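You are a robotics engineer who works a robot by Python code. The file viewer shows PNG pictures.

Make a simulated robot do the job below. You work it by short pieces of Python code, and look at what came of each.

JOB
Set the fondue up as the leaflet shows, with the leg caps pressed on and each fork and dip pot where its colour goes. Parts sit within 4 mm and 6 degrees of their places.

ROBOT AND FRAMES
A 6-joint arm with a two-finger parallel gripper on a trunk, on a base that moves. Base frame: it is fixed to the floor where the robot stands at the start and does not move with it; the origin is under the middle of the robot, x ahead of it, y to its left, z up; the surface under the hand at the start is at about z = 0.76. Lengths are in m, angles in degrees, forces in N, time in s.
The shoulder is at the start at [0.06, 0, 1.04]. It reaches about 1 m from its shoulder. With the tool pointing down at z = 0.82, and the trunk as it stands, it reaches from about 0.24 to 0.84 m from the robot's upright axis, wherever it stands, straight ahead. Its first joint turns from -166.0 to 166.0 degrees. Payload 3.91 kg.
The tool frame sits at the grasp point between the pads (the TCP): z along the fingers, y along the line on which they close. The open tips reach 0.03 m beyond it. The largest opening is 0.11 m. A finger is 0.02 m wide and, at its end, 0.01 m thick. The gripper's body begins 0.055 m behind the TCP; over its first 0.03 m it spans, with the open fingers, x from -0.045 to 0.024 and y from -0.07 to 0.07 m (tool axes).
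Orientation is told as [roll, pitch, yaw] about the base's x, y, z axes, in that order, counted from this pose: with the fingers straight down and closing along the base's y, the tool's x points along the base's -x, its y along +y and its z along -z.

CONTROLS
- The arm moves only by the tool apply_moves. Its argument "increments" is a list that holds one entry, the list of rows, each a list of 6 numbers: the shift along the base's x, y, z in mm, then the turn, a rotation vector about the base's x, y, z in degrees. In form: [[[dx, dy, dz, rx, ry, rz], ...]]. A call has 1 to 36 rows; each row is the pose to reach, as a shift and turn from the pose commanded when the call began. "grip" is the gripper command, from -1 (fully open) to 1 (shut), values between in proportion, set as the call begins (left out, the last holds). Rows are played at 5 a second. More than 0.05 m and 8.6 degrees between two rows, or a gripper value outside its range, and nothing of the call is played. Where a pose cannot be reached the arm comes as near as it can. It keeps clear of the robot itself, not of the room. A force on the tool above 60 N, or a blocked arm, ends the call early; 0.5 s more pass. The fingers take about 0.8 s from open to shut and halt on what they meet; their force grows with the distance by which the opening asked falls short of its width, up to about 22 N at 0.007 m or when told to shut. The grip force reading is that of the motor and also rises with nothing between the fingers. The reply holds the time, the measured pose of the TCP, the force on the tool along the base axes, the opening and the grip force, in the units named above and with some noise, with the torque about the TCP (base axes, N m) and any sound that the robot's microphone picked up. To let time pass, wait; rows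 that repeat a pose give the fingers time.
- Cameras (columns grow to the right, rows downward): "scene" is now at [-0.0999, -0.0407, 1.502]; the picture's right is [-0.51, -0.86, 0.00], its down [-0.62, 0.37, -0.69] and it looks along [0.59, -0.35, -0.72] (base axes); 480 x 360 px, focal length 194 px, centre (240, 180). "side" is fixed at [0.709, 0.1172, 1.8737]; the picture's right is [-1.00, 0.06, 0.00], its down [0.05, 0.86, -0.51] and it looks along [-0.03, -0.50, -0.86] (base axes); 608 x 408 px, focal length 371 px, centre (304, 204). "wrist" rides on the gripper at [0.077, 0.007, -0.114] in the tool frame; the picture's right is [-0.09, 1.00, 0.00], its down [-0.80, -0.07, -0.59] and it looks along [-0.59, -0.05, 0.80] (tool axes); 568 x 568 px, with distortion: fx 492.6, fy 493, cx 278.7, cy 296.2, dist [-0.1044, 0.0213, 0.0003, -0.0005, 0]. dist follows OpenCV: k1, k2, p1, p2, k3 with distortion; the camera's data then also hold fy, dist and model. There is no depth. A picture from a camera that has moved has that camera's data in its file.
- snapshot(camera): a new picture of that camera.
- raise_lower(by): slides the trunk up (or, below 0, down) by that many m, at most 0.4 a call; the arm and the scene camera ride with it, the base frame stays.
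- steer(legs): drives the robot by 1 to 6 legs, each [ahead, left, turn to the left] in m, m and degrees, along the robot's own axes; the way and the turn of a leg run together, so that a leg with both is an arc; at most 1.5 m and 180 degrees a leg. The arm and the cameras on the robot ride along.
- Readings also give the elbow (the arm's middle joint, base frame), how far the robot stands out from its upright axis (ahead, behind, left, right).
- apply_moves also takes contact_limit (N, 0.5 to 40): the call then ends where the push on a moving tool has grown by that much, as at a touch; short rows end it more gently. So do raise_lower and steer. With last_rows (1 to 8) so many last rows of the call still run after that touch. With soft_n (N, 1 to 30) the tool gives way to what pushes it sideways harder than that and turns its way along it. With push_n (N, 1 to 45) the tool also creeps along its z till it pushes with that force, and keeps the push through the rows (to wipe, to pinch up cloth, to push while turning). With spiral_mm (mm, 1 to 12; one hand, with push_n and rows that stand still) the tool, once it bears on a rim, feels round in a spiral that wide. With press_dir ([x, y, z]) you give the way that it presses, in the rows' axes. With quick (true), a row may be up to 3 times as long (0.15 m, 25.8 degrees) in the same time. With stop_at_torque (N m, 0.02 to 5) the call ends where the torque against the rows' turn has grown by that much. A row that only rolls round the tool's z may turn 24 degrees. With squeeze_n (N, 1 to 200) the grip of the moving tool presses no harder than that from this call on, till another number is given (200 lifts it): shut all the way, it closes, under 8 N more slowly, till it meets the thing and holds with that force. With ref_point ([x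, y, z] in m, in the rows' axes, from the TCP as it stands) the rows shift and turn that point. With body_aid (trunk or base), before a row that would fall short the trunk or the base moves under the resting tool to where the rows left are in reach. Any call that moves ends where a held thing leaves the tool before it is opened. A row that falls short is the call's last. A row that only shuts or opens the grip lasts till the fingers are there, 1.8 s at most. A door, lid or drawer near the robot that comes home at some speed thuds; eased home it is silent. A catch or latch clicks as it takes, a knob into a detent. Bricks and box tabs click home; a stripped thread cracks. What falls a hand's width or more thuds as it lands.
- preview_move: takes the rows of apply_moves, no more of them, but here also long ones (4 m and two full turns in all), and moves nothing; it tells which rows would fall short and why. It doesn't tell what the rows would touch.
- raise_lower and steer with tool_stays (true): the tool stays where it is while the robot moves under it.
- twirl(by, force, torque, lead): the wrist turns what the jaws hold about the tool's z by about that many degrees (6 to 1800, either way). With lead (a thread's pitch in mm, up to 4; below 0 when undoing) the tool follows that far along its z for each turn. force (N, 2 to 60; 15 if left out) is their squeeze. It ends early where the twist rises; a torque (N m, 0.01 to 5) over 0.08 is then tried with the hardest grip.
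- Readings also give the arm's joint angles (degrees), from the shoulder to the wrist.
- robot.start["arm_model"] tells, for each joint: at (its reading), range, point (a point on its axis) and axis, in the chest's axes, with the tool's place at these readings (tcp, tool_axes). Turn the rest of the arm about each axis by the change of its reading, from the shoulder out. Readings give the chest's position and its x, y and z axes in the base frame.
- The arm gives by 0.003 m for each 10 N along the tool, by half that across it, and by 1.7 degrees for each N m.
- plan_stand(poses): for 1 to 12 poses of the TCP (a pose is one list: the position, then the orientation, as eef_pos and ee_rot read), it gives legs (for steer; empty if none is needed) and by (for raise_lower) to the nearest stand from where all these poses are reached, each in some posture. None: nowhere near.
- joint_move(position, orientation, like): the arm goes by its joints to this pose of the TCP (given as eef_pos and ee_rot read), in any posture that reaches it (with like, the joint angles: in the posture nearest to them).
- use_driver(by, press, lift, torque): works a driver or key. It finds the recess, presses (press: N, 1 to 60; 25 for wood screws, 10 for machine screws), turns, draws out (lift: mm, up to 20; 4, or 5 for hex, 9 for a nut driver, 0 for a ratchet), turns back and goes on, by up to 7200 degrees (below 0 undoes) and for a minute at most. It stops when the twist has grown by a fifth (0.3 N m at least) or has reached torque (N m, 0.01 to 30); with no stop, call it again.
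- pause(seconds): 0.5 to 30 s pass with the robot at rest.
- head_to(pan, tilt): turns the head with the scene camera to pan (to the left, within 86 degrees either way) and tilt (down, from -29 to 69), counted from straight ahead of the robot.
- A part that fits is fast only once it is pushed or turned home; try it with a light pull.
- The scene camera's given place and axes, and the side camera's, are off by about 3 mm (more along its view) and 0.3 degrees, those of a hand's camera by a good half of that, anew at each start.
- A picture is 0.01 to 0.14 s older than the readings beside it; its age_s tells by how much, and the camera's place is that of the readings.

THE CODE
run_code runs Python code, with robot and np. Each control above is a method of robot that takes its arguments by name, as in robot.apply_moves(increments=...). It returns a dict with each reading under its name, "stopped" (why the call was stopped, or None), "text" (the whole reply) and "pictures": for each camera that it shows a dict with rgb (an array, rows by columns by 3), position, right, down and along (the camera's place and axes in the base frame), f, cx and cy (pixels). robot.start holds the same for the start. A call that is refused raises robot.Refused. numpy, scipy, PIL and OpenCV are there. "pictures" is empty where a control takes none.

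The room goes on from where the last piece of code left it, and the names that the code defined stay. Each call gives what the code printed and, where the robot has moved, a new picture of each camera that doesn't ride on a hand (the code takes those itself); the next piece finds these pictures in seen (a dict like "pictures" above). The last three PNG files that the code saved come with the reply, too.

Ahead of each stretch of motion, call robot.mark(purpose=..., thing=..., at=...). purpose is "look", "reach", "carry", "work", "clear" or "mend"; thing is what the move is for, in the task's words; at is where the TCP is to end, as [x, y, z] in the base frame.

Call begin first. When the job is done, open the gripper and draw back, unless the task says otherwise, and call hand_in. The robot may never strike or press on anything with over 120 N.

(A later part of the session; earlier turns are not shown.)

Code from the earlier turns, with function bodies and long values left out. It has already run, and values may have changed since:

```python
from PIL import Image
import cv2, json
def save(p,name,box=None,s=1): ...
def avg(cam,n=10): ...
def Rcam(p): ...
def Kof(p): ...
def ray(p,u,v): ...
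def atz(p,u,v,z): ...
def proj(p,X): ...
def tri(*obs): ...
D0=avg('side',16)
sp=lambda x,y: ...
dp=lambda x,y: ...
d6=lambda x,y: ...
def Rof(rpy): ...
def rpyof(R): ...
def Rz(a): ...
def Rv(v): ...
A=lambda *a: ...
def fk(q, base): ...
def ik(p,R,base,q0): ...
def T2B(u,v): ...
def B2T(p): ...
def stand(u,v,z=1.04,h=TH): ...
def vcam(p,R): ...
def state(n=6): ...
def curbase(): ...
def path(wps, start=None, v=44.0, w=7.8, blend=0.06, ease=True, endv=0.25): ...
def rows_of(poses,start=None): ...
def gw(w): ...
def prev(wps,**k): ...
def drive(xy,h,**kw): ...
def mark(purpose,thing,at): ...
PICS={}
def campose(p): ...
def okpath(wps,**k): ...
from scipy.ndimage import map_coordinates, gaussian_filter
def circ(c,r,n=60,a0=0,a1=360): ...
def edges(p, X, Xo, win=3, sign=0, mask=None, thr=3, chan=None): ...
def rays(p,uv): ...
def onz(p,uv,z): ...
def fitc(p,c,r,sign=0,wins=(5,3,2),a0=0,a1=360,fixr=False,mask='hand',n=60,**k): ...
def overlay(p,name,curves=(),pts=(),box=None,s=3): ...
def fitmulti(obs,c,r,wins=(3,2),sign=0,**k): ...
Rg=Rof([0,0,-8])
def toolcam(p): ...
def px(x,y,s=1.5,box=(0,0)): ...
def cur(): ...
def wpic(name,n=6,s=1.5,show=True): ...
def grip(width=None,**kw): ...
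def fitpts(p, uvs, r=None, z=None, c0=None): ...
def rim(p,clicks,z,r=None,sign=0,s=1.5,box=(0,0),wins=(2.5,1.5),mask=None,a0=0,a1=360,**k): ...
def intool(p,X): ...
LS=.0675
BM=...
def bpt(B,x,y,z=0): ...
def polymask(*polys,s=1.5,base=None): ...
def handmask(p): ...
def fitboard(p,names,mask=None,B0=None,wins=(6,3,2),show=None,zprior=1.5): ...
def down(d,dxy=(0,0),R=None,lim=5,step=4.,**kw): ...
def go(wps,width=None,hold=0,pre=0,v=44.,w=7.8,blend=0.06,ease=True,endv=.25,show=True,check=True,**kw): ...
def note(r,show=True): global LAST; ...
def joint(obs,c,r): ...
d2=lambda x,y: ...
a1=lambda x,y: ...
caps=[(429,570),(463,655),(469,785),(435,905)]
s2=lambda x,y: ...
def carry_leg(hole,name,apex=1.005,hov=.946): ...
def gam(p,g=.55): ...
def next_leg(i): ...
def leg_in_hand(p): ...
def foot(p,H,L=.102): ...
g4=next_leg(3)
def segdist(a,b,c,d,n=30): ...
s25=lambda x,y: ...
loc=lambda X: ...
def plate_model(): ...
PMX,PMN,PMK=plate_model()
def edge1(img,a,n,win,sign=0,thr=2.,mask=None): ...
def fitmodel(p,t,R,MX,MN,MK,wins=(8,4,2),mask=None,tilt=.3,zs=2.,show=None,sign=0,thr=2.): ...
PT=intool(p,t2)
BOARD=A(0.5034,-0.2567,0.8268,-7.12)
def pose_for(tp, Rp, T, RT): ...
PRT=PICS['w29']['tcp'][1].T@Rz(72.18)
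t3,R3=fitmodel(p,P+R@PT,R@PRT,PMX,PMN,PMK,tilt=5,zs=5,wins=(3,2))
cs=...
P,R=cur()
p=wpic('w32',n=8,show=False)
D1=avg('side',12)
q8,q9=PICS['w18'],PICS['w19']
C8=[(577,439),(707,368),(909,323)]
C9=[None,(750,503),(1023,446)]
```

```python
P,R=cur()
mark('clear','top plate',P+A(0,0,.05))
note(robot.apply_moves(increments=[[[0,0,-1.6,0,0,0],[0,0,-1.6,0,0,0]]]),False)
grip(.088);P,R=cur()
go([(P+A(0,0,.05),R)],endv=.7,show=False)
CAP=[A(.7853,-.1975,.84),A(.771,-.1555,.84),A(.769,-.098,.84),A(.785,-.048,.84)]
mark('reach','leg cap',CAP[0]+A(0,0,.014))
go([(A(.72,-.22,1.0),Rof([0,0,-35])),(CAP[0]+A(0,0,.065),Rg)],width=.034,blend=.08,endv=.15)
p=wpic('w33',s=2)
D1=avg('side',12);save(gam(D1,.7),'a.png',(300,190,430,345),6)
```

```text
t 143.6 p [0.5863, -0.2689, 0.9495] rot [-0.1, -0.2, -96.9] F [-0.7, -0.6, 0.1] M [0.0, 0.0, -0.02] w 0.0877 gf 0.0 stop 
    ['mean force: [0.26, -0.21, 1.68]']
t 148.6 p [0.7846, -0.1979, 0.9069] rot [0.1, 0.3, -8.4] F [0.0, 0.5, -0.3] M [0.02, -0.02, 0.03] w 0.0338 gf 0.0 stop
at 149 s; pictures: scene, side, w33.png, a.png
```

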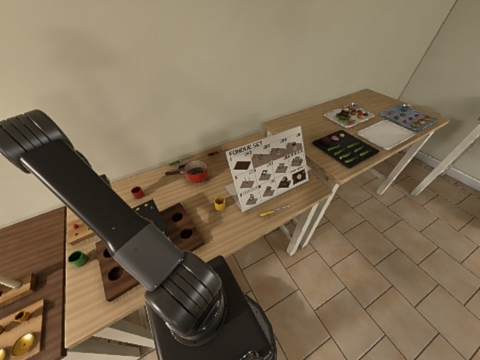

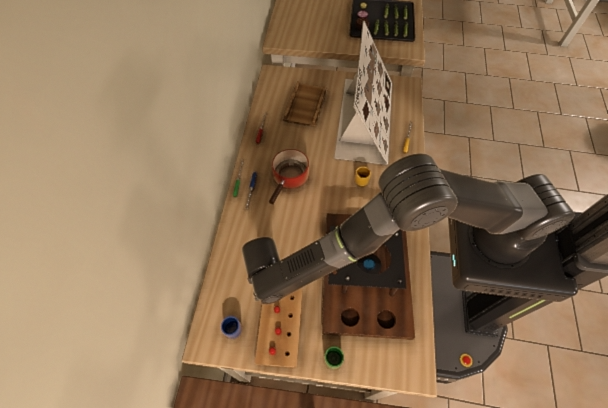

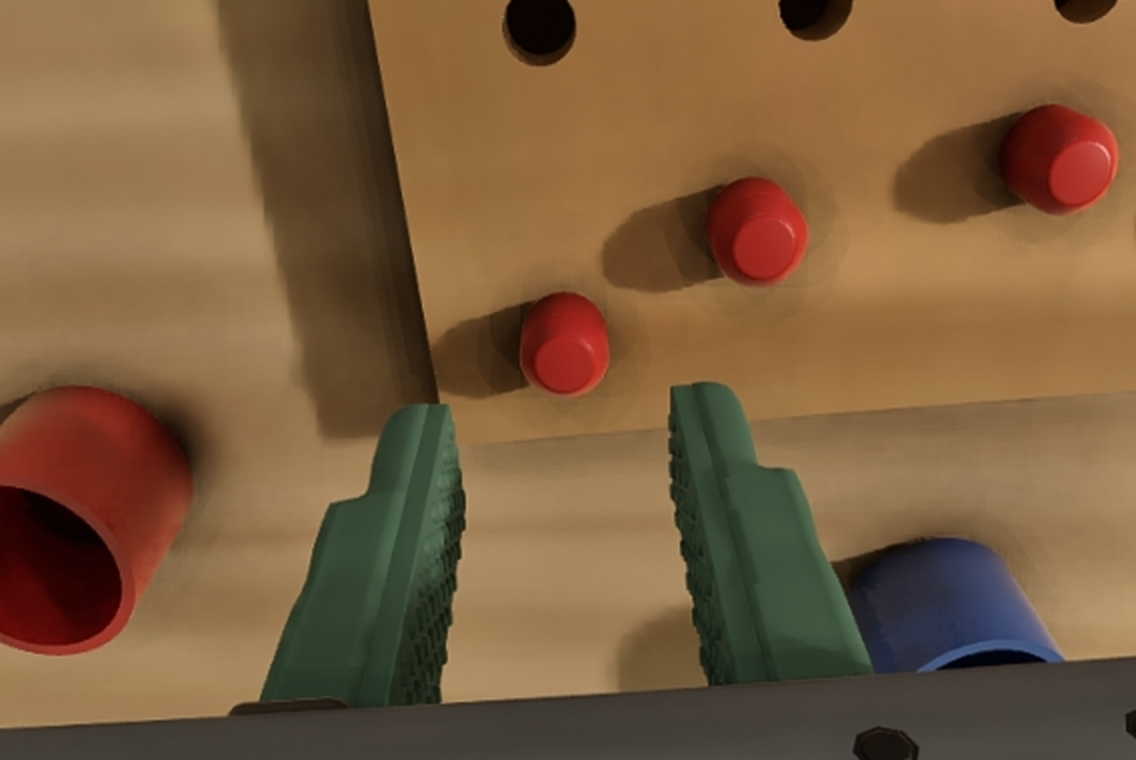

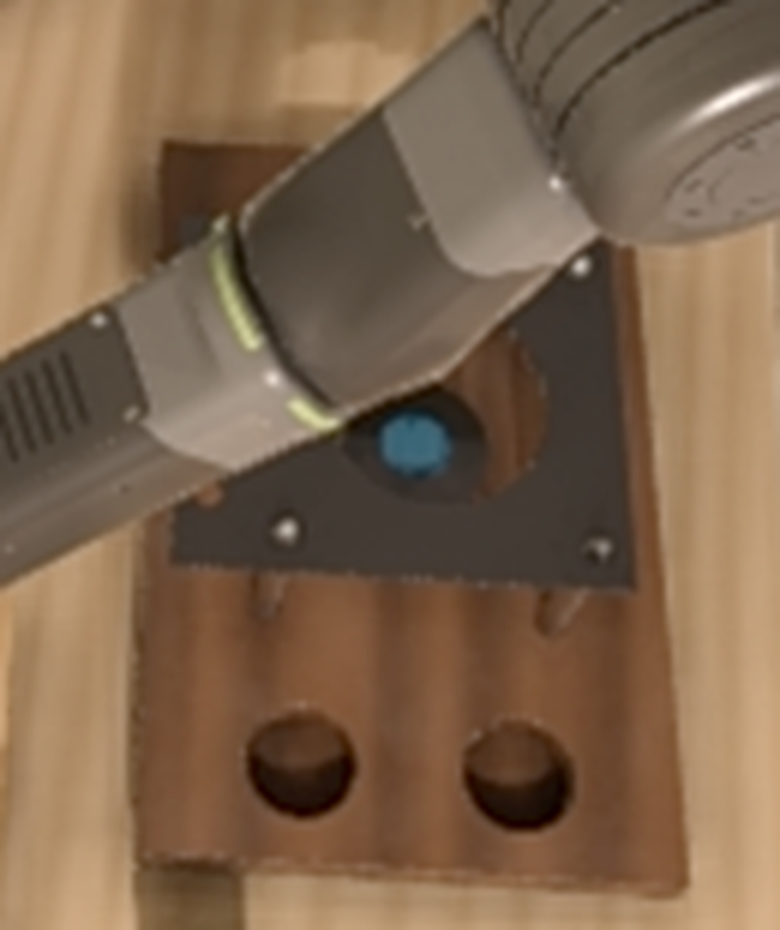

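```python
p=PICS['w33']
c3=px(416,402,4,(60,150))
print(tri((p,*s2(1080,173)),(q9,*s2(1023,446)),(g4,*c3),(q8,*s2(909,323))))
print(tri((p,*s2(765,247)),(q9,*s2(750,503)),(q8,*s2(707,368))))
print(tri((p,*s2(565,364)),(q8,*s2(577,439))))
for z in (.839,.841,.843):
    c=atz(p,*s2(565,364),z);print(z,c,[np.linalg.norm(atz(p,*s2(564,292),zz)[:2]-c[:2]).round(4) for zz in (.821,.823)],np.linalg.norm(atz(p,*s2(520,348),z-.006)-atz(p,*s2(610,346),z-.006)))
print(atz(p,*s2(540,29),.8225))
save(p,'a.png',(250,80,420,205),7)
```

```text
(array([ 0.7707, -0.0976,  0.8378]), [np.float64(1.2), np.float64(0.4), np.float64(1.2), np.float64(0.6)])
(array([ 0.7751, -0.1557,  0.8326]), [np.float64(0.2), np.float64(0.5), np.float64(0.5)])
(array([ 0.7943, -0.199 ,  0.8224]), [np.float64(0.2), np.float64(0.2)])
0.839 [ 0.7874 -0.1977  0.839 ] [np.float64(0.0083), np.float64(0.009)] 0.018068070118590206
0.841 [ 0.7865 -0.1975  0.841 ] [np.float64(0.0074), np.float64(0.0081)] 0.017875395137161756
0.843 [ 0.7857 -0.1973  0.843 ] [np.float64(0.0066), np.float64(0.0073)] 0.017682720155733304
[ 0.7299 -0.1887  0.8225]
at 149 s; pictures: a.png
```

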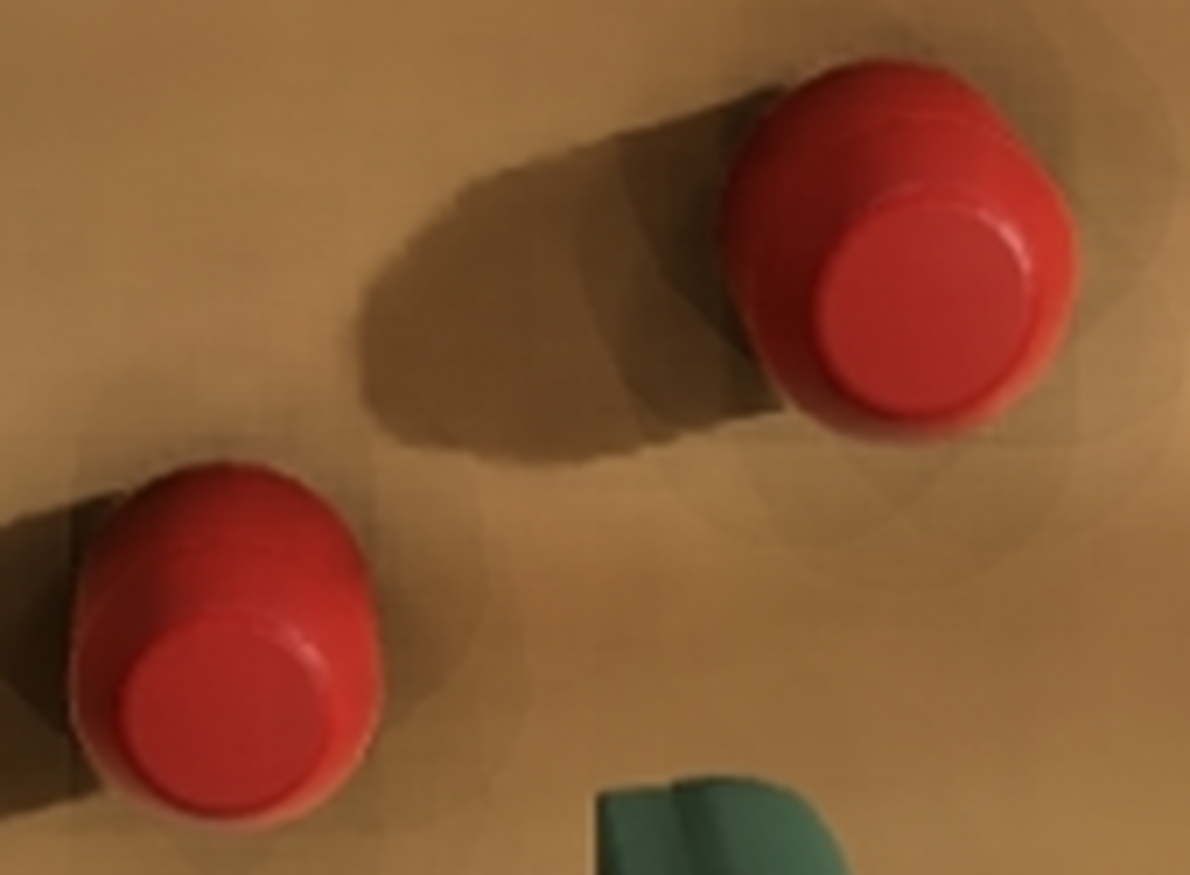

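```python
ZC=.8385
CAP=[atz(p,*s2(565,364),ZC),atz(p,*s2(765,247),ZC),atz(p,*s2(1080,173),ZC),A(.786,-.048,ZC)];print(CAP)
G=CAP[0].copy();G[2]=.855;mark('reach','leg cap',G)
go([(G,Rg)],v=22,endv=.12)
r=grip();gc=wpic('w34',s=2)
def carry_cap(hole,name,hov=1.0):
    P,R=cur();H=bpt(BOARD,*BM[hole][:2]);tgt=A(H[0],H[1],hov)
    mark('carry','leg cap',A(H[0],H[1],.961))
    go([(A(P[0],P[1],.90),R,.01),(A(P[0]-.04,P[1]+(H[1]-P[1])*.1,1.015),R,.07),(tgt+A(.02,0,.012),R,.02),(tgt,R)],v=40,endv=.12)
    return wpic(name,n=10,s=2)
assert .014<r['width']<.02
```

```text
[array([ 0.7876, -0.1977,  0.8385]), array([ 0.7733, -0.1564,  0.8385]), array([ 0.7717, -0.098 ,  0.8385]), array([ 0.786 , -0.048 ,  0.8385])]
t 150.1 p [0.7876, -0.1976, 0.8537] rot [0.2, -0.2, -7.9] F [-0.9, 0.3, 0.1] M [0.02, -0.01, -0.02] w 0.0339 gf 0.7 stop 
t 150.8 p [0.7871, -0.1977, 0.8536] rot [0.0, -0.1, -7.8] F [-1.9, -0.3, 3.3] M [0.0, 0.1, 0.02] w 0.0169 gf 22.0 stop 
    ['mean force: [-0.07, 0.03, 2.08]']
at 151 s; pictures: scene, side, w34.png
```

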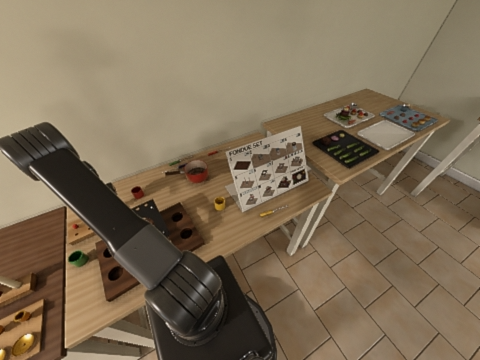

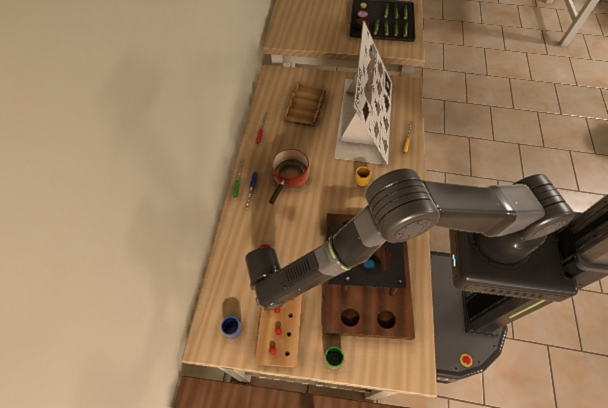

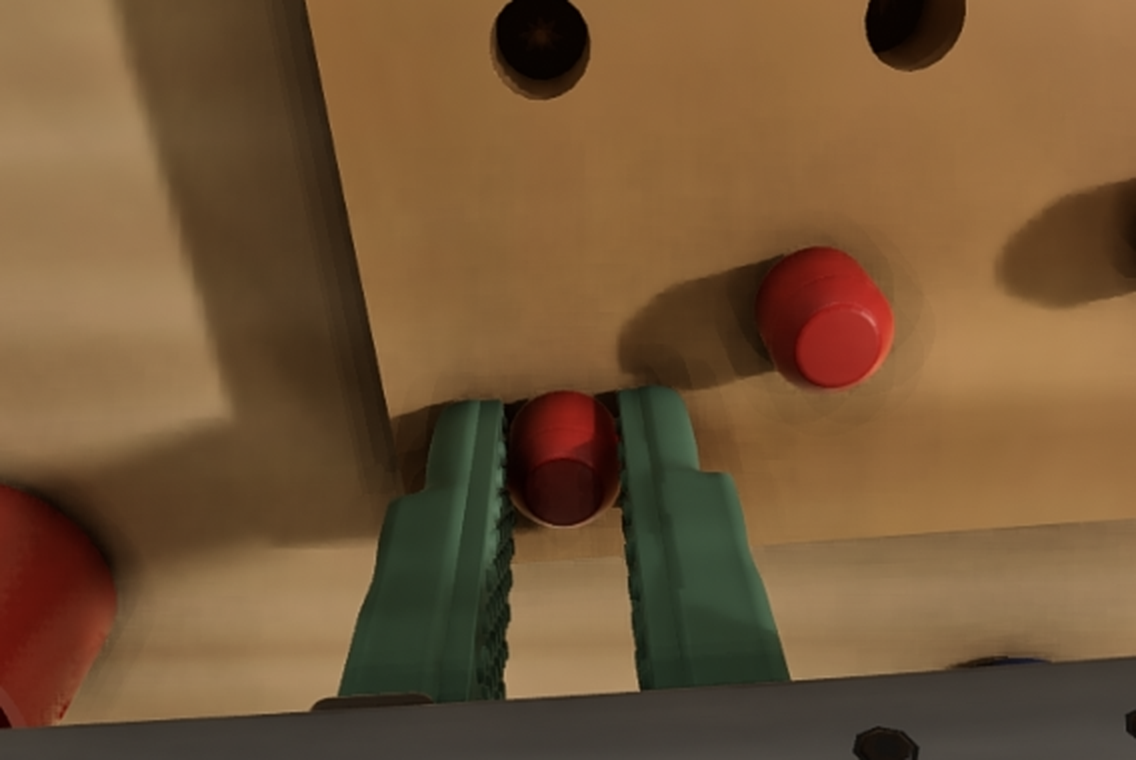

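```python
print(intool(gc,atz(gc,*s2(565,490),ZC)),atz(gc,*s2(839,345),ZC),[intool(gc,atz(gc,*s2(564,390),z)+.009*A(.99,-.14,0)) for z in (.8225,.824)])
p=carry_cap('Lnr','w35')
P,R=p['tcp'];PLt,PLR=fitmodel(p,A(BOARD[0],BOARD[1],.929),Rz(BOARD[3]),PMX,PMN,PMK,tilt=.5,zs=3)
overlay(gam(p,.7),'a.png',curves=[circ(PLt+PLR@A(-LS,-LS,0),.0044,24)],box=(235,150,330,275),s=7)
```

```text
[0.0006 0.0003 0.0149] [ 0.7726 -0.1562  0.8385] [array([0.0005, 0.0009, 0.0309]), array([0.0012, 0.001 , 0.0294])]
t 155.1 p [0.4274, -0.3158, 0.9989] rot [0.1, -0.3, -7.9] F [-0.7, -0.2, -0.2] M [-0.03, -0.05, 0.01] w 0.0169 gf 22.2 stop 
fit [ 0.5028 -0.2585  0.9306] [ 0.2556 -0.1401 -7.0531] sd px 0.3 {np.str_('C'): (20, -0.1), np.str_('L'): (9, 0.03), np.str_('S'): (6, 0.08)}
at 155 s; pictures: scene, side, w35.png, a.png
```

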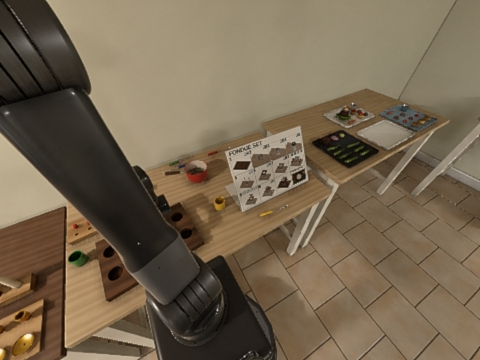

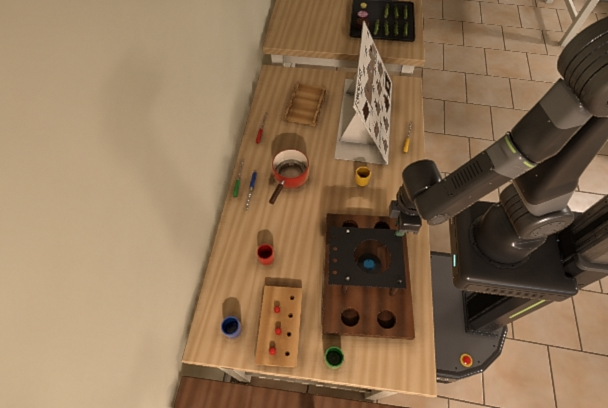

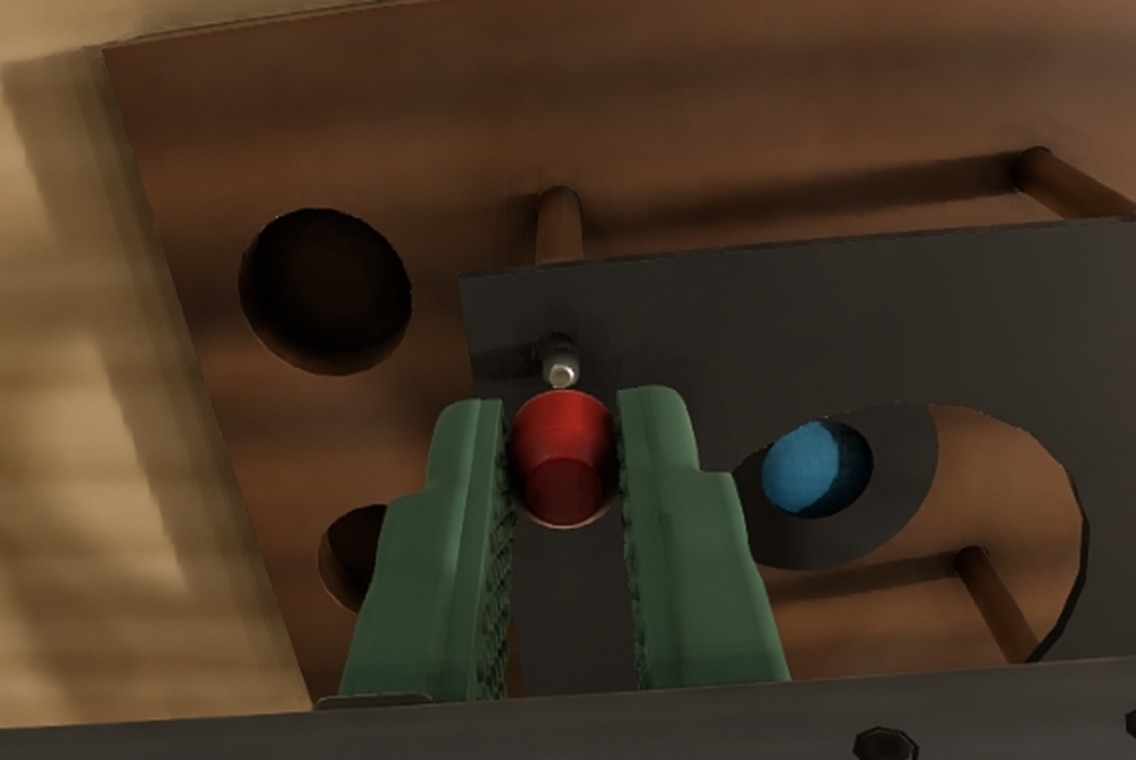

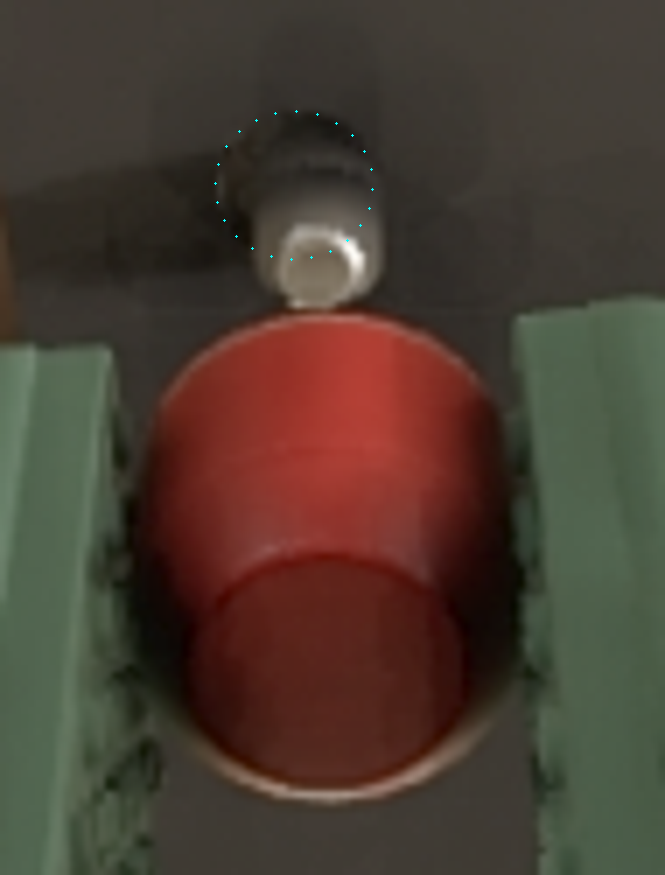

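```python
B=fitboard(p,['Dnr'],zprior=1.0);zt=B[2]+.1137
tip=atz(p,*px(320,267,7,(235,150)),zt);P,R=p['tcp'];cb=P+R@A(.0005,.0003,.031)
print(tip,bpt(B,-LS,-LS),cb,(tip-cb)*1000)
d=(tip-cb)[:2];assert np.linalg.norm(d)<.003
mark('work','leg cap',[tip[0],tip[1],.961])
down(.044,d*.9,lim=5,step=3)
p=wpic('w36',n=8,show=False);print(cur()[0]);save(gam(p,.7),'a.png',(200,150,370,290),5)
```

```text
board [ 0.5035 -0.2579  0.826  -7.12  ] sd 0.091 {'Dnr': 77}
[ 0.4283 -0.3159  0.9397] [ 0.4282 -0.3165  0.826 ] [ 0.4272 -0.3152  0.9677] [  1.1533  -0.7449 -28.038 ]
t 158.5 p [0.428, -0.3165, 0.963] rot [0.0, -0.3, -7.9] F [-0.3, -0.3, 2.5] M [-0.06, -0.01, 0.01] w 0.0169 gf 22.2 stop stopped in row 15: the force on the tool changed by as much as was ask
    ['heard: snap']
[ 0.4276 -0.3163  0.9624]
at 159 s; pictures: scene, side, a.png
```

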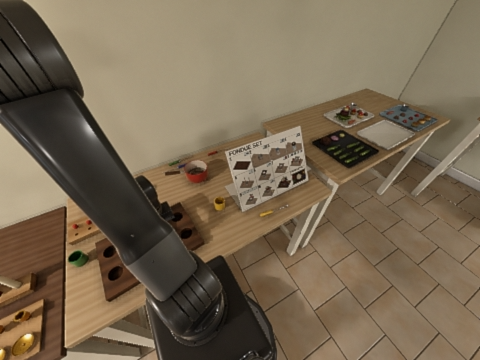

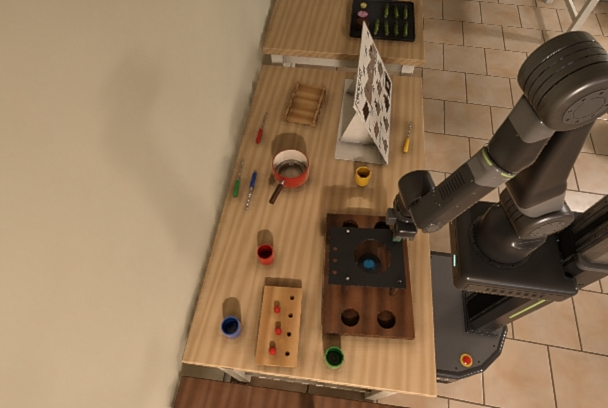

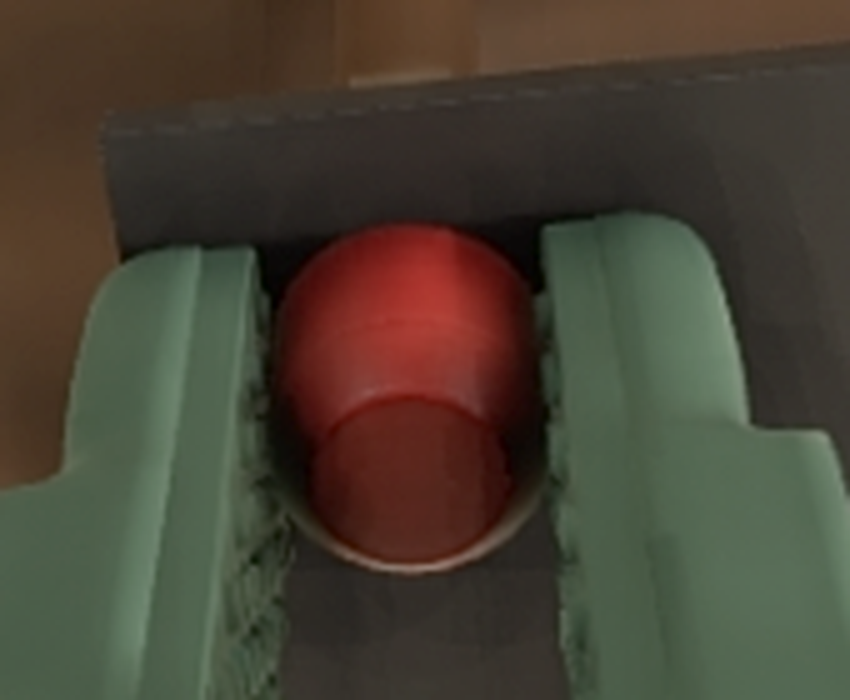

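```python
def press_pull(lim=14,pull=3.5):
    z0=cur()[0][2]
    r=note(robot.apply_moves(increments=[[[0,0,-z,0,0,0] for z in (1.5,3,4.5,6,7.5,9)]],contact_limit=lim))
    z1=cur()[0][2];f=r['ft_force'][2]
    up=pull+max(f,0)*.3
    r=note(robot.apply_moves(increments=[[[0,0,up,0,0,0]]*3]))
    print('z',round(z0,4),round(z1,4),round(cur()[0][2],4));return up
up=press_pull()
p=wpic('w37',n=8,show=False);save(gam(p,.7),'a.png',(200,150,370,290),5)
```

```text
t 160.0 p [0.4285, -0.315, 0.9626] rot [0.0, -0.2, -7.8] F [-0.2, -1.3, 1.5] M [-0.05, 0.03, -0.01] w 0.0169 gf 21.7 stop stopped in row 5: the force on the tool changed by as much as was aske
t 160.7 p [0.4282, -0.315, 0.9652] rot [0.2, -0.3, -7.8] F [-0.2, -0.5, 0.1] M [0.0, -0.02, 0.02] w 0.0169 gf 22.1 stop 
    ['mean force: [-0.36, -0.3, 0.05]', 'heard: pop']
z 0.9624 0.9619 0.9655
at 161 s; pictures: scene, side, a.png
```

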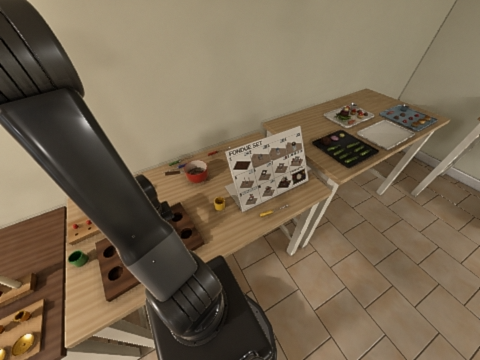

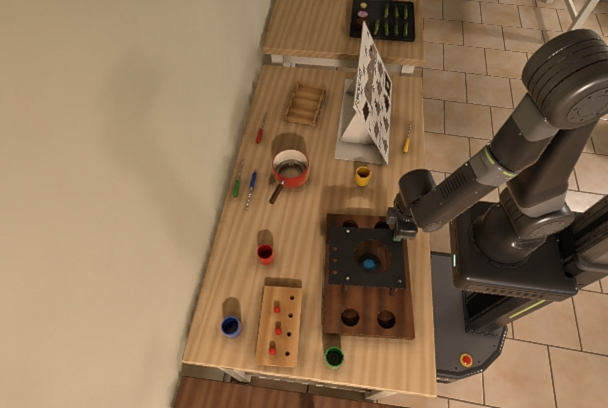

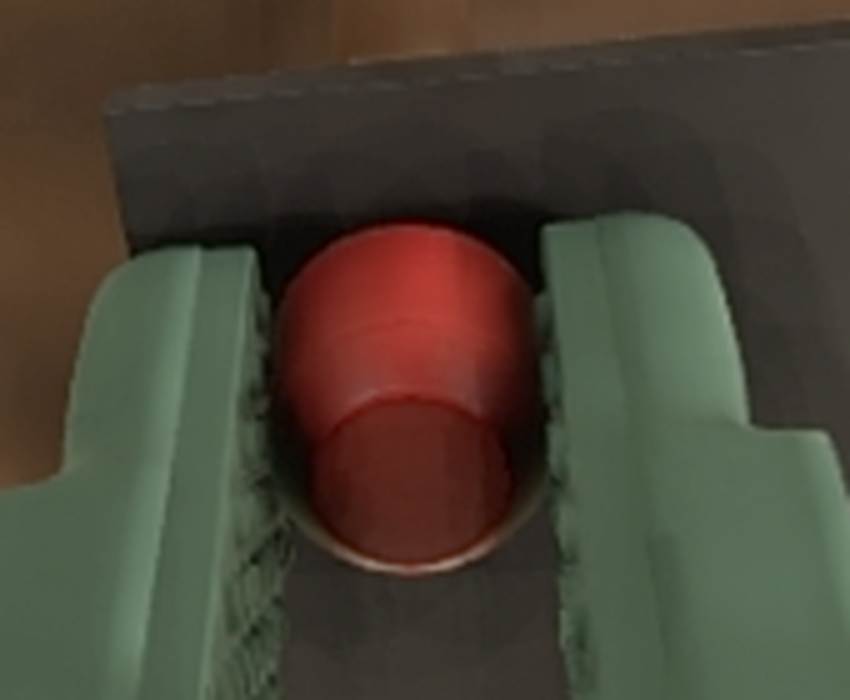

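```python
for k in ('w35','w36','w37'):
    p=PICS[k];P,R=p['tcp']
    B=fitboard(p,['Dnr','Dfr'],zprior=3.0)
    t_,R_=fitmodel(p,PLt,PLR,PMX,PMN,PMK,tilt=.3,zs=5,wins=(4,2))
    print(k,'TCP above board',P[2]-B[2],'plate above board',t_[2]-B[2],'TCP above plate',P[2]-(t_+R_@A(-LS,-LS,0))[2])
print(intool(gc,atz(gc,*s2(541,48),.8228)),[np.linalg.norm(atz(gc,*s2(541,48),z)-atz(gc,*s2(914,20),z)) for z in (.821,.823,.825)])
overlay(gam(PICS['w36'],.6),'a.png',s=2)
```

```text
board [ 0.5035 -0.2579  0.8258 -7.0796] sd 0.093 {'Dnr': 77, 'Dfr': 31}
fit [ 0.5028 -0.2585  0.9305] [ 0.3082 -0.227  -6.9773] sd px 0.37 {np.str_('C'): (21, -0.08), np.str_('L'): (10, 0.02), np.str_('S'): (6, 0.17)}
w35 TCP above board 0.1728909641699492 plate above board 0.10464770916529187 TCP above plate 0.0688736814581451
board [ 0.5029 -0.2583  0.8269 -7.1448] sd 0.112 {'Dnr': 77, 'Dfr': 31}
fit [ 0.5003 -0.2597  0.9343] [ 0.163  -0.1658 -8.2742] sd px 0.26 {np.str_('C'): (20, 0.0), np.str_('L'): (7, 0.03), np.str_('S'): (1, -0.22)}
w36 TCP above board 0.13554371010986888 plate above board 0.10742399695238514 TCP above plate 0.028507101276712188
board [ 0.5031 -0.2569  0.8261 -7.0251] sd 0.09 {'Dnr': 77, 'Dfr': 31}
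fit [ 0.502  -0.2575  0.9313] [ 0.1351 -0.1188 -7.2518] sd px 0.29 {np.str_('C'): (21, -0.07), np.str_('L'): (5, 0.23), np.str_('S'): (1, -0.23)}
w37 TCP above board 0.1393740879128299 plate above board 0.1051933703779846 TCP above plate 0.034479852013770906
[0.059  0.0022 0.0305] [np.float64(0.04965422371266826), np.float64(0.04896903409114149), np.float64(0.048283844469614735)]
at 161 s; pictures: a.png
```

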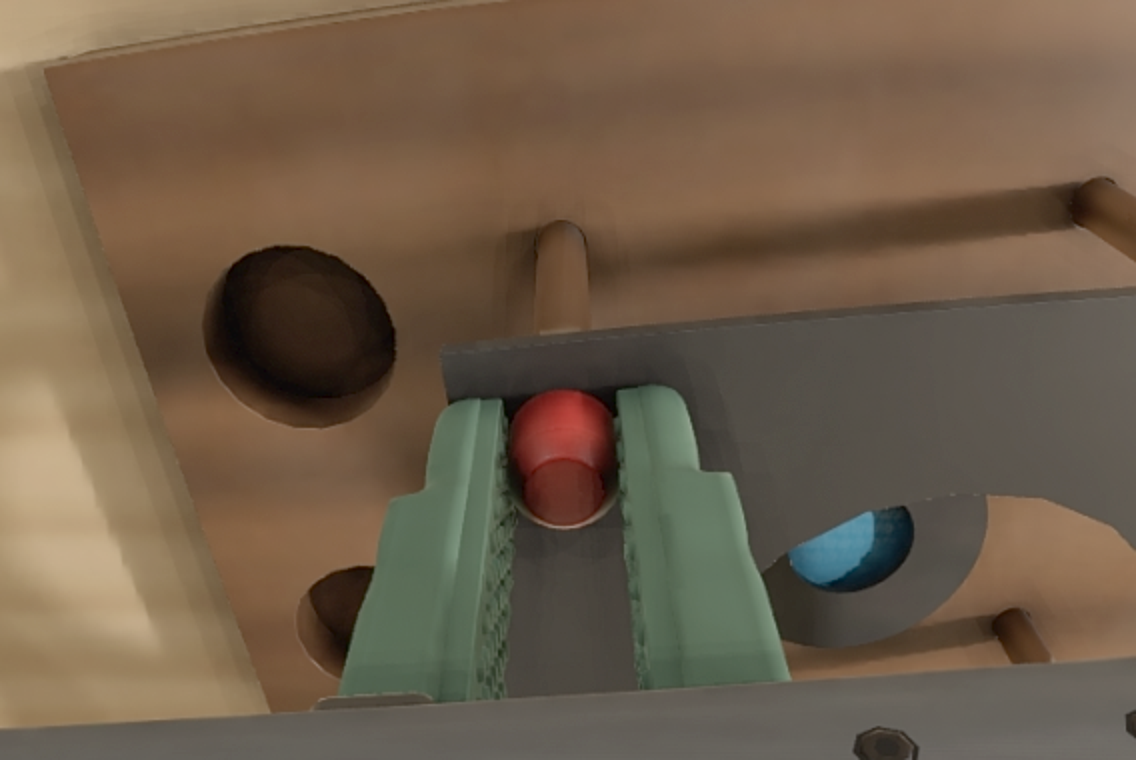

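```python
P,R=cur();mark('mend','leg cap',[P[0],P[1],.962])
rows=[[0,-.5,z,0,0,0] for z in (4,8,11,11,8,4,1,-1.5,-3.5,-5,-6.5,-8,-9.5,-11)]
r=note(robot.apply_moves(increments=[rows[:4]]))
r=note(robot.apply_moves(increments=[[[0,0,-z,0,0,0] for z in (3,6,9,11.5,13.5,15,16.5,18,19.5,21,22.5)]],contact_limit=15))
print(cur()[0])
r=note(robot.pause(seconds=0.5))
```

```text
t 161.6 p [0.4284, -0.3161, 0.9782] rot [0.1, -0.3, -7.9] F [0.7, -1.4, 0.1] M [-0.01, 0.0, -0.01] w 0.0169 gf 21.8 stop 
t 164.3 p [0.4286, -0.3167, 0.9613] rot [0.0, -0.2, -7.9] F [-0.9, 0.5, 3.0] M [-0.04, 0.06, 0.03] w 0.0169 gf 21.5 stop stopped in row 11: the force on the tool changed by as much as was ask
    ['heard: snap']
[ 0.4284 -0.316   0.9615]
t 164.8 p [0.4287, -0.3167, 0.9613] rot [0.0, -0.2, -7.9] F [-0.4, -0.6, 0.9] M [0.01, 0.04, 0.01] w 0.0169 gf 22.3 stop 
    ['mean force: [-0.28, -0.14, 1.61]']
at 165 s; pictures: scene, side
```

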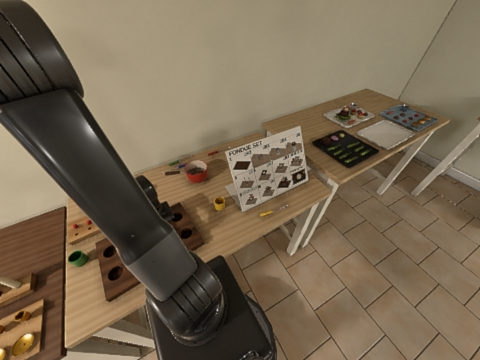

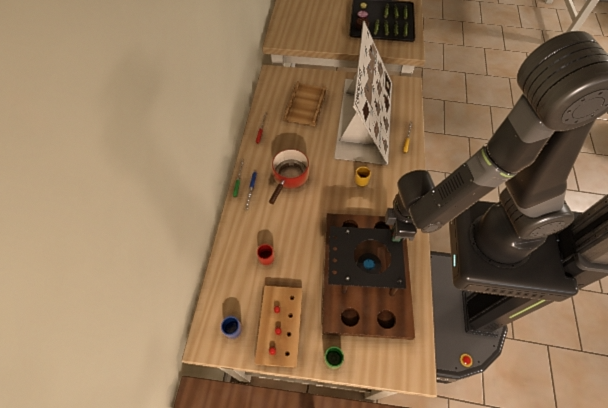

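```python
mark('work','leg cap',cur()[0])
r=note(robot.apply_moves(increments=[[[0,0,z,0,0,0] for z in (.5,1.0,1.0,1.0,1.0)]]));print(cur()[0])
```

```text
t 165.9 p [0.4281, -0.3156, 0.9625] rot [0.1, -0.3, -7.9] F [0.3, 0.4, 1.2] M [-0.02, 0.01, 0.05] w 0.0169 gf 21.7 stop 
    ['mean force: [0.14, 0.14, 0.91]']
[ 0.4278 -0.3158  0.9624]
at 166 s; pictures: scene, side
```

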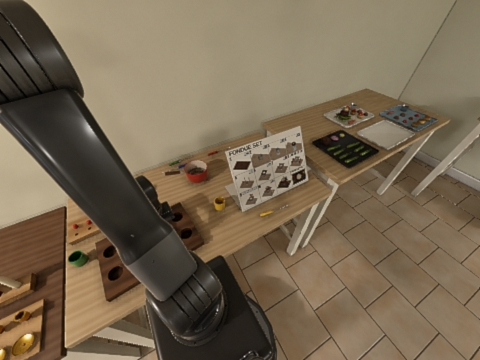

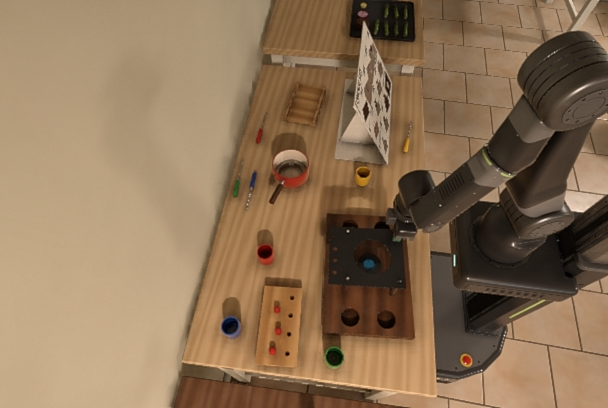

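```python
r=note(robot.apply_moves(increments=[[[0,0,z,0,0,0] for z in (.35,.7,1.0,1.0,1.0,1.0)]],contact_limit=2.5));print(cur()[0])
p=wpic('w38',n=8,show=False);B=fitboard(p,['Dnr','Dfr'],zprior=3.0);print(cur()[0][2]-B[2])
ims=[np.array(Image.fromarray(gam(PICS[k],.6)['rgb']).crop((205,155,330,275)).resize((500,480),Image.LANCZOS)) for k in ('w36','w37','w38')];Image.fromarray(np.hstack(ims)).save('a.png')
```

```text
t 167.3 p [0.428, -0.3162, 0.9626] rot [0.1, -0.3, -7.7] F [0.2, 0.7, -1.7] M [0.04, -0.01, -0.02] w 0.0169 gf 22.5 stop 
    ['mean force: [-0.04, 0.05, -1.47]']
[ 0.428  -0.3166  0.9626]
board [ 0.503  -0.2578  0.8268 -7.0138] sd 0.107 {'Dnr': 77, 'Dfr': 31}
0.1357555699626446
at 167 s; pictures: scene, side, a.png
```

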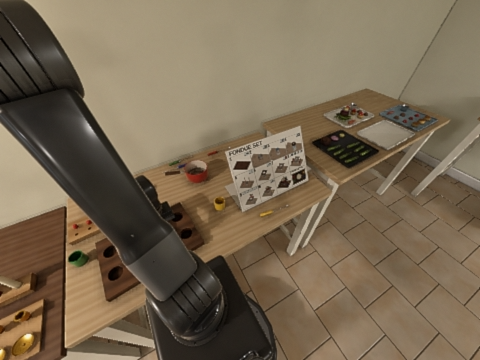

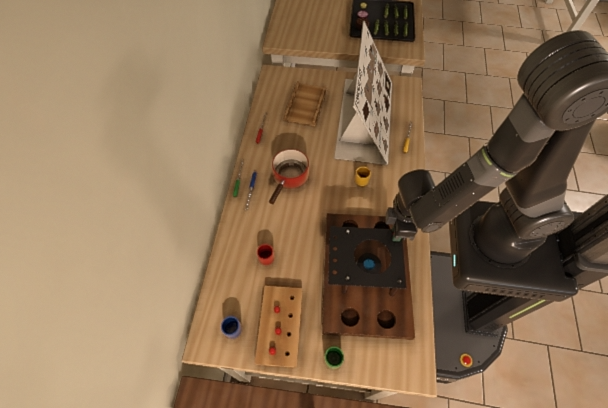

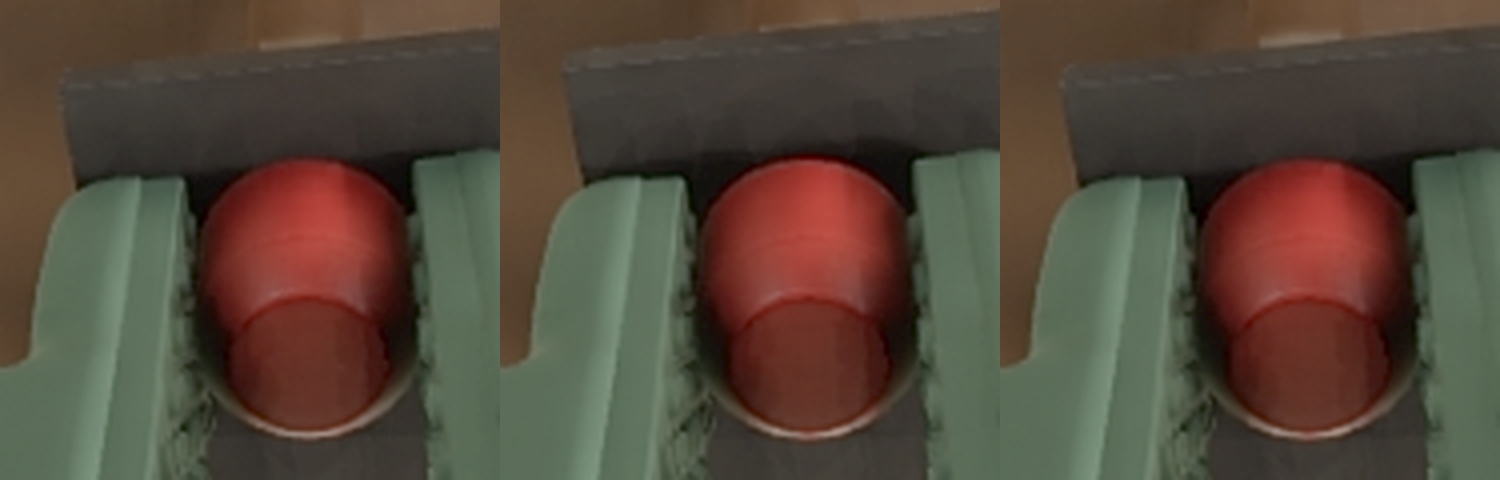

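```python
def next_cap(G):
    P,R=cur();G=A(G[0],G[1],.856)
    mark('clear','leg cap',A(P[0],P[1],1.0));grip(.034)
    mark('reach','leg cap',G)
    go([(A(P[0],P[1],.985),R,.005),(A(P[0]+.01,P[1],1.015),Rg,.025),(A(G[0]-.02,G[1]+(P[1]-G[1])*.05,1.015),Rg,.07),(A(G[0],G[1],.90),Rg,.02),(G,Rg)],v=40,endv=.1)
    r=grip();assert .014<r['width']<.02
    return wpic('g',show=False)
def pin_and_cap(p,hole,gc):
    P,R=p['tcp'];B=fitboard(p,['Dnr','Dfr','Dnl','Dfl'],zprior=.7,mask=platemask(p));zt=B[2]+.1137
    u=proj(p,bpt(B,*BM[hole][:2],.1137))[0]
    # cap: near edge of its base
    red=p['rgb'][170:230,279:285].astype(float);red=(red[...,0]-red[...,1]).mean(1);i=np.argmax(np.diff(gaussian_filter(red,.7)));v=170+i+.5
    zb=gc['tcp'][0][2]-.8225;n=atz(p,281.8,v,P[2]-zb);cb=n+.009*(R@A(-1,0,0));T=intool(p,cb);T[1]=.0003
    print('pred tip px',u,'cap edge v',v,'cap in tool',T)
    overlay(gam(p,.7),'a.png',curves=[circ(bpt(B,*BM[hole][:2],.1137),.002,12)],box=(250,160,315,215),s=10)
    return zt,P+R@T
def platemask(p):
    Q=[BOARD[:3]+Rz(BOARD[3])@A(x,y,.104) for x,y in [(-.087,-.087),(.12,-.087),(.12,.087),(-.087,.087)]]
    X=np.vstack([np.linspace(Q[i],Q[(i+1)%4],30) for i in range(4)]);c=(X-p['position'])@Rcam(p)
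    X=X[(c[:,2]>.02)&(np.linalg.norm(c[:,:2],axis=1)<1.3*c[:,2])]
    m=np.zeros((568,568),np.uint8)
    if len(X)>3: cv2.fillConvexPoly(m,cv2.convexHull(proj(p,X).astype(np.int32)),1)
    return m
gc=next_cap(A(.7728,-.1563));save(gc,'b.png',(0,0,568,380),1.5)
p=carry_cap('Lfr','w39',hov=1.003)
zt,cb=pin_and_cap(p,'Lfr',gc)
```

```text
t 168.1 p [0.4273, -0.3156, 0.9631] rot [0.1, -0.2, -7.7] F [0.3, 0.2, 0.1] M [0.04, -0.02, 0.01] w 0.0339 gf 0.0 stop 
    ['mean force: [-0.12, -0.15, -0.79]']
t 172.4 p [0.7751, -0.1554, 0.8557] rot [-0.3, 0.0, -8.3] F [0.2, -0.4, 0.6] M [0.01, 0.04, 0.01] w 0.0339 gf 0.1 stop 
t 173.2 p [0.7754, -0.1553, 0.8549] rot [-0.3, 0.1, -8.3] F [-0.6, -0.8, 1.7] M [0.01, 0.02, -0.03] w 0.0166 gf 21.5 stop 
    ['mean force: [-0.02, 0.19, 0.47]']
t 176.9 p [0.5614, -0.3313, 1.003] rot [-0.3, 0.0, -8.3] F [-0.6, 0.5, -0.2] M [0.03, 0.01, -0.02] w 0.0166 gf 21.6 stop 
board [ 0.5037 -0.2573  0.8255 -7.12  ] sd 0.123 {'Dfr': 77}
pred tip px [279.9874 182.9507] cap edge v 188.5 cap in tool [0.0017 0.0003 0.0328]
at 177 s; pictures: scene, side, b.png, w39.png, a.png
```

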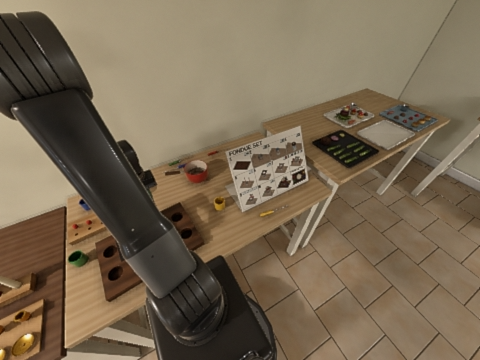

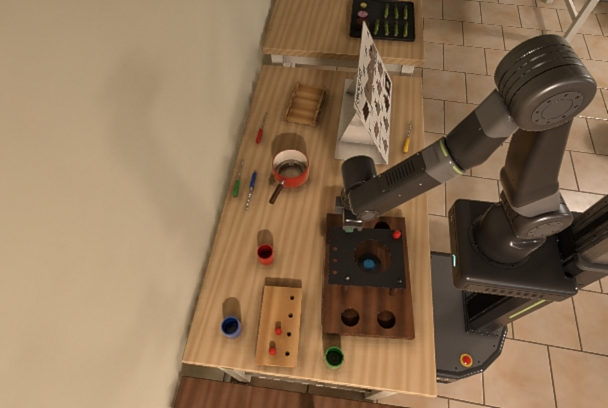

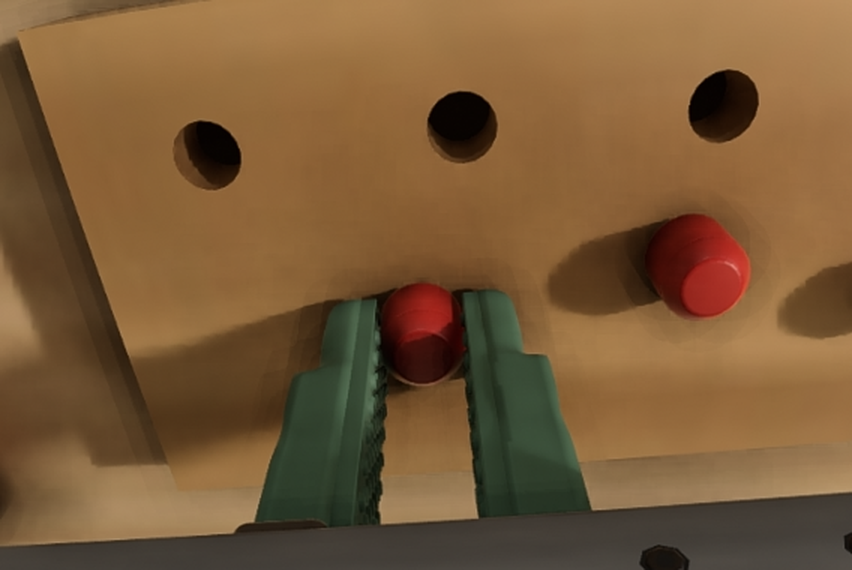

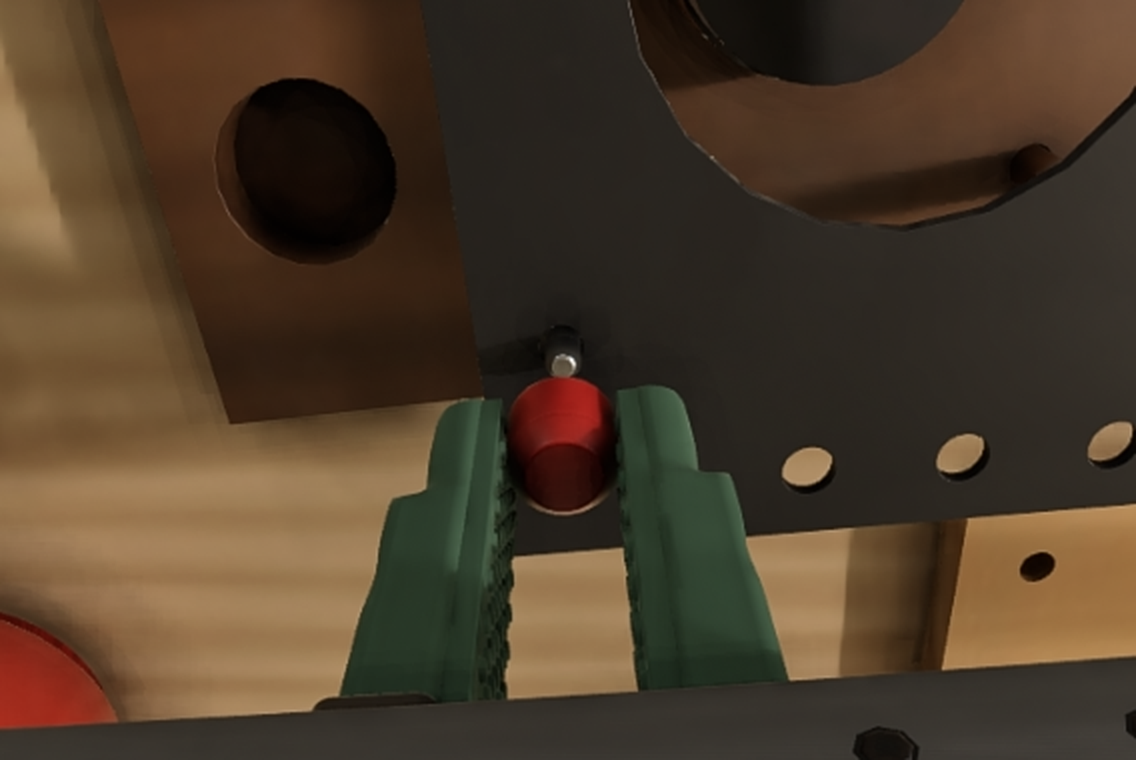

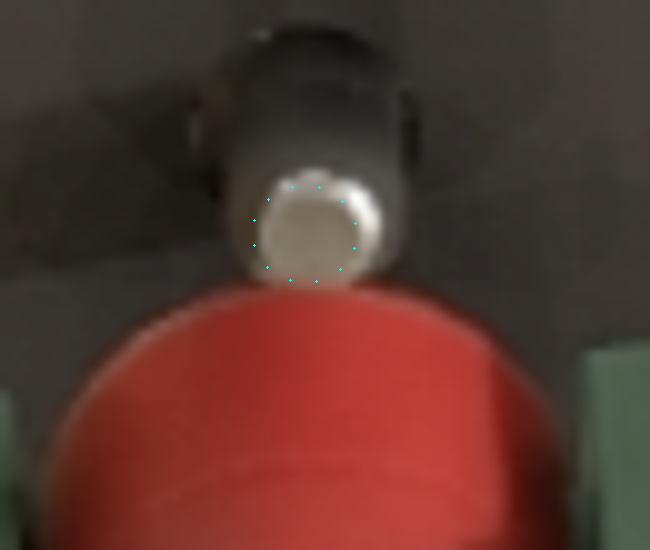

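```python
def press_cap(p,tip_px,zt,cb):
    tip=atz(p,*tip_px,zt);d=(tip-cb)[:2]*1000*.9;print('corr',d);assert np.linalg.norm(d)<3.5
    zc=(cb[2]-(zt-.0105))*1000   # way down to the plate
    mark('work','leg cap',[tip[0],tip[1],.963])
    zs=list(np.linspace(0,zc-3,10)[1:])+list(zc-3+1.6*np.arange(1,9))
    rows=[[float(d[0]*min(1,(i+1)/3)),float(d[1]*min(1,(i+1)/3)),-float(z),0,0,0] for i,z in enumerate(zs)]
    r=note(robot.apply_moves(increments=[rows],contact_limit=14));print(cur()[0]);return r
def pull(up=1.8):
    r=note(robot.apply_moves(increments=[[[0,0,z,0,0,0] for z in (up*.4,up*.75,up,up,up,up)]],contact_limit=4));return r
r=press_cap(p,px(317,232,10,(250,160)),zt,cb)
if 'snap' in r['text']: pull()
```

```text
corr [ 2.3238 -0.6831]
t 180.3 p [0.5659, -0.3344, 0.9636] rot [0.0, 0.1, -8.2] F [-0.9, 1.7, 2.6] M [0.12, 0.01, -0.02] w 0.0166 gf 21.4 stop stopped in row 14: the force on the tool changed by as much as was ask
    ['heard: snap']
[ 0.5654 -0.3343  0.9635]
t 181.7 p [0.5635, -0.3348, 0.9651] rot [0.0, 0.0, -8.2] F [0.5, 1.2, -3.5] M [0.11, -0.11, 0.02] w 0.0166 gf 22.3 stop 
    ['mean force: [0.5, 0.78, -3.06]']
at 182 s; pictures: scene, side
```

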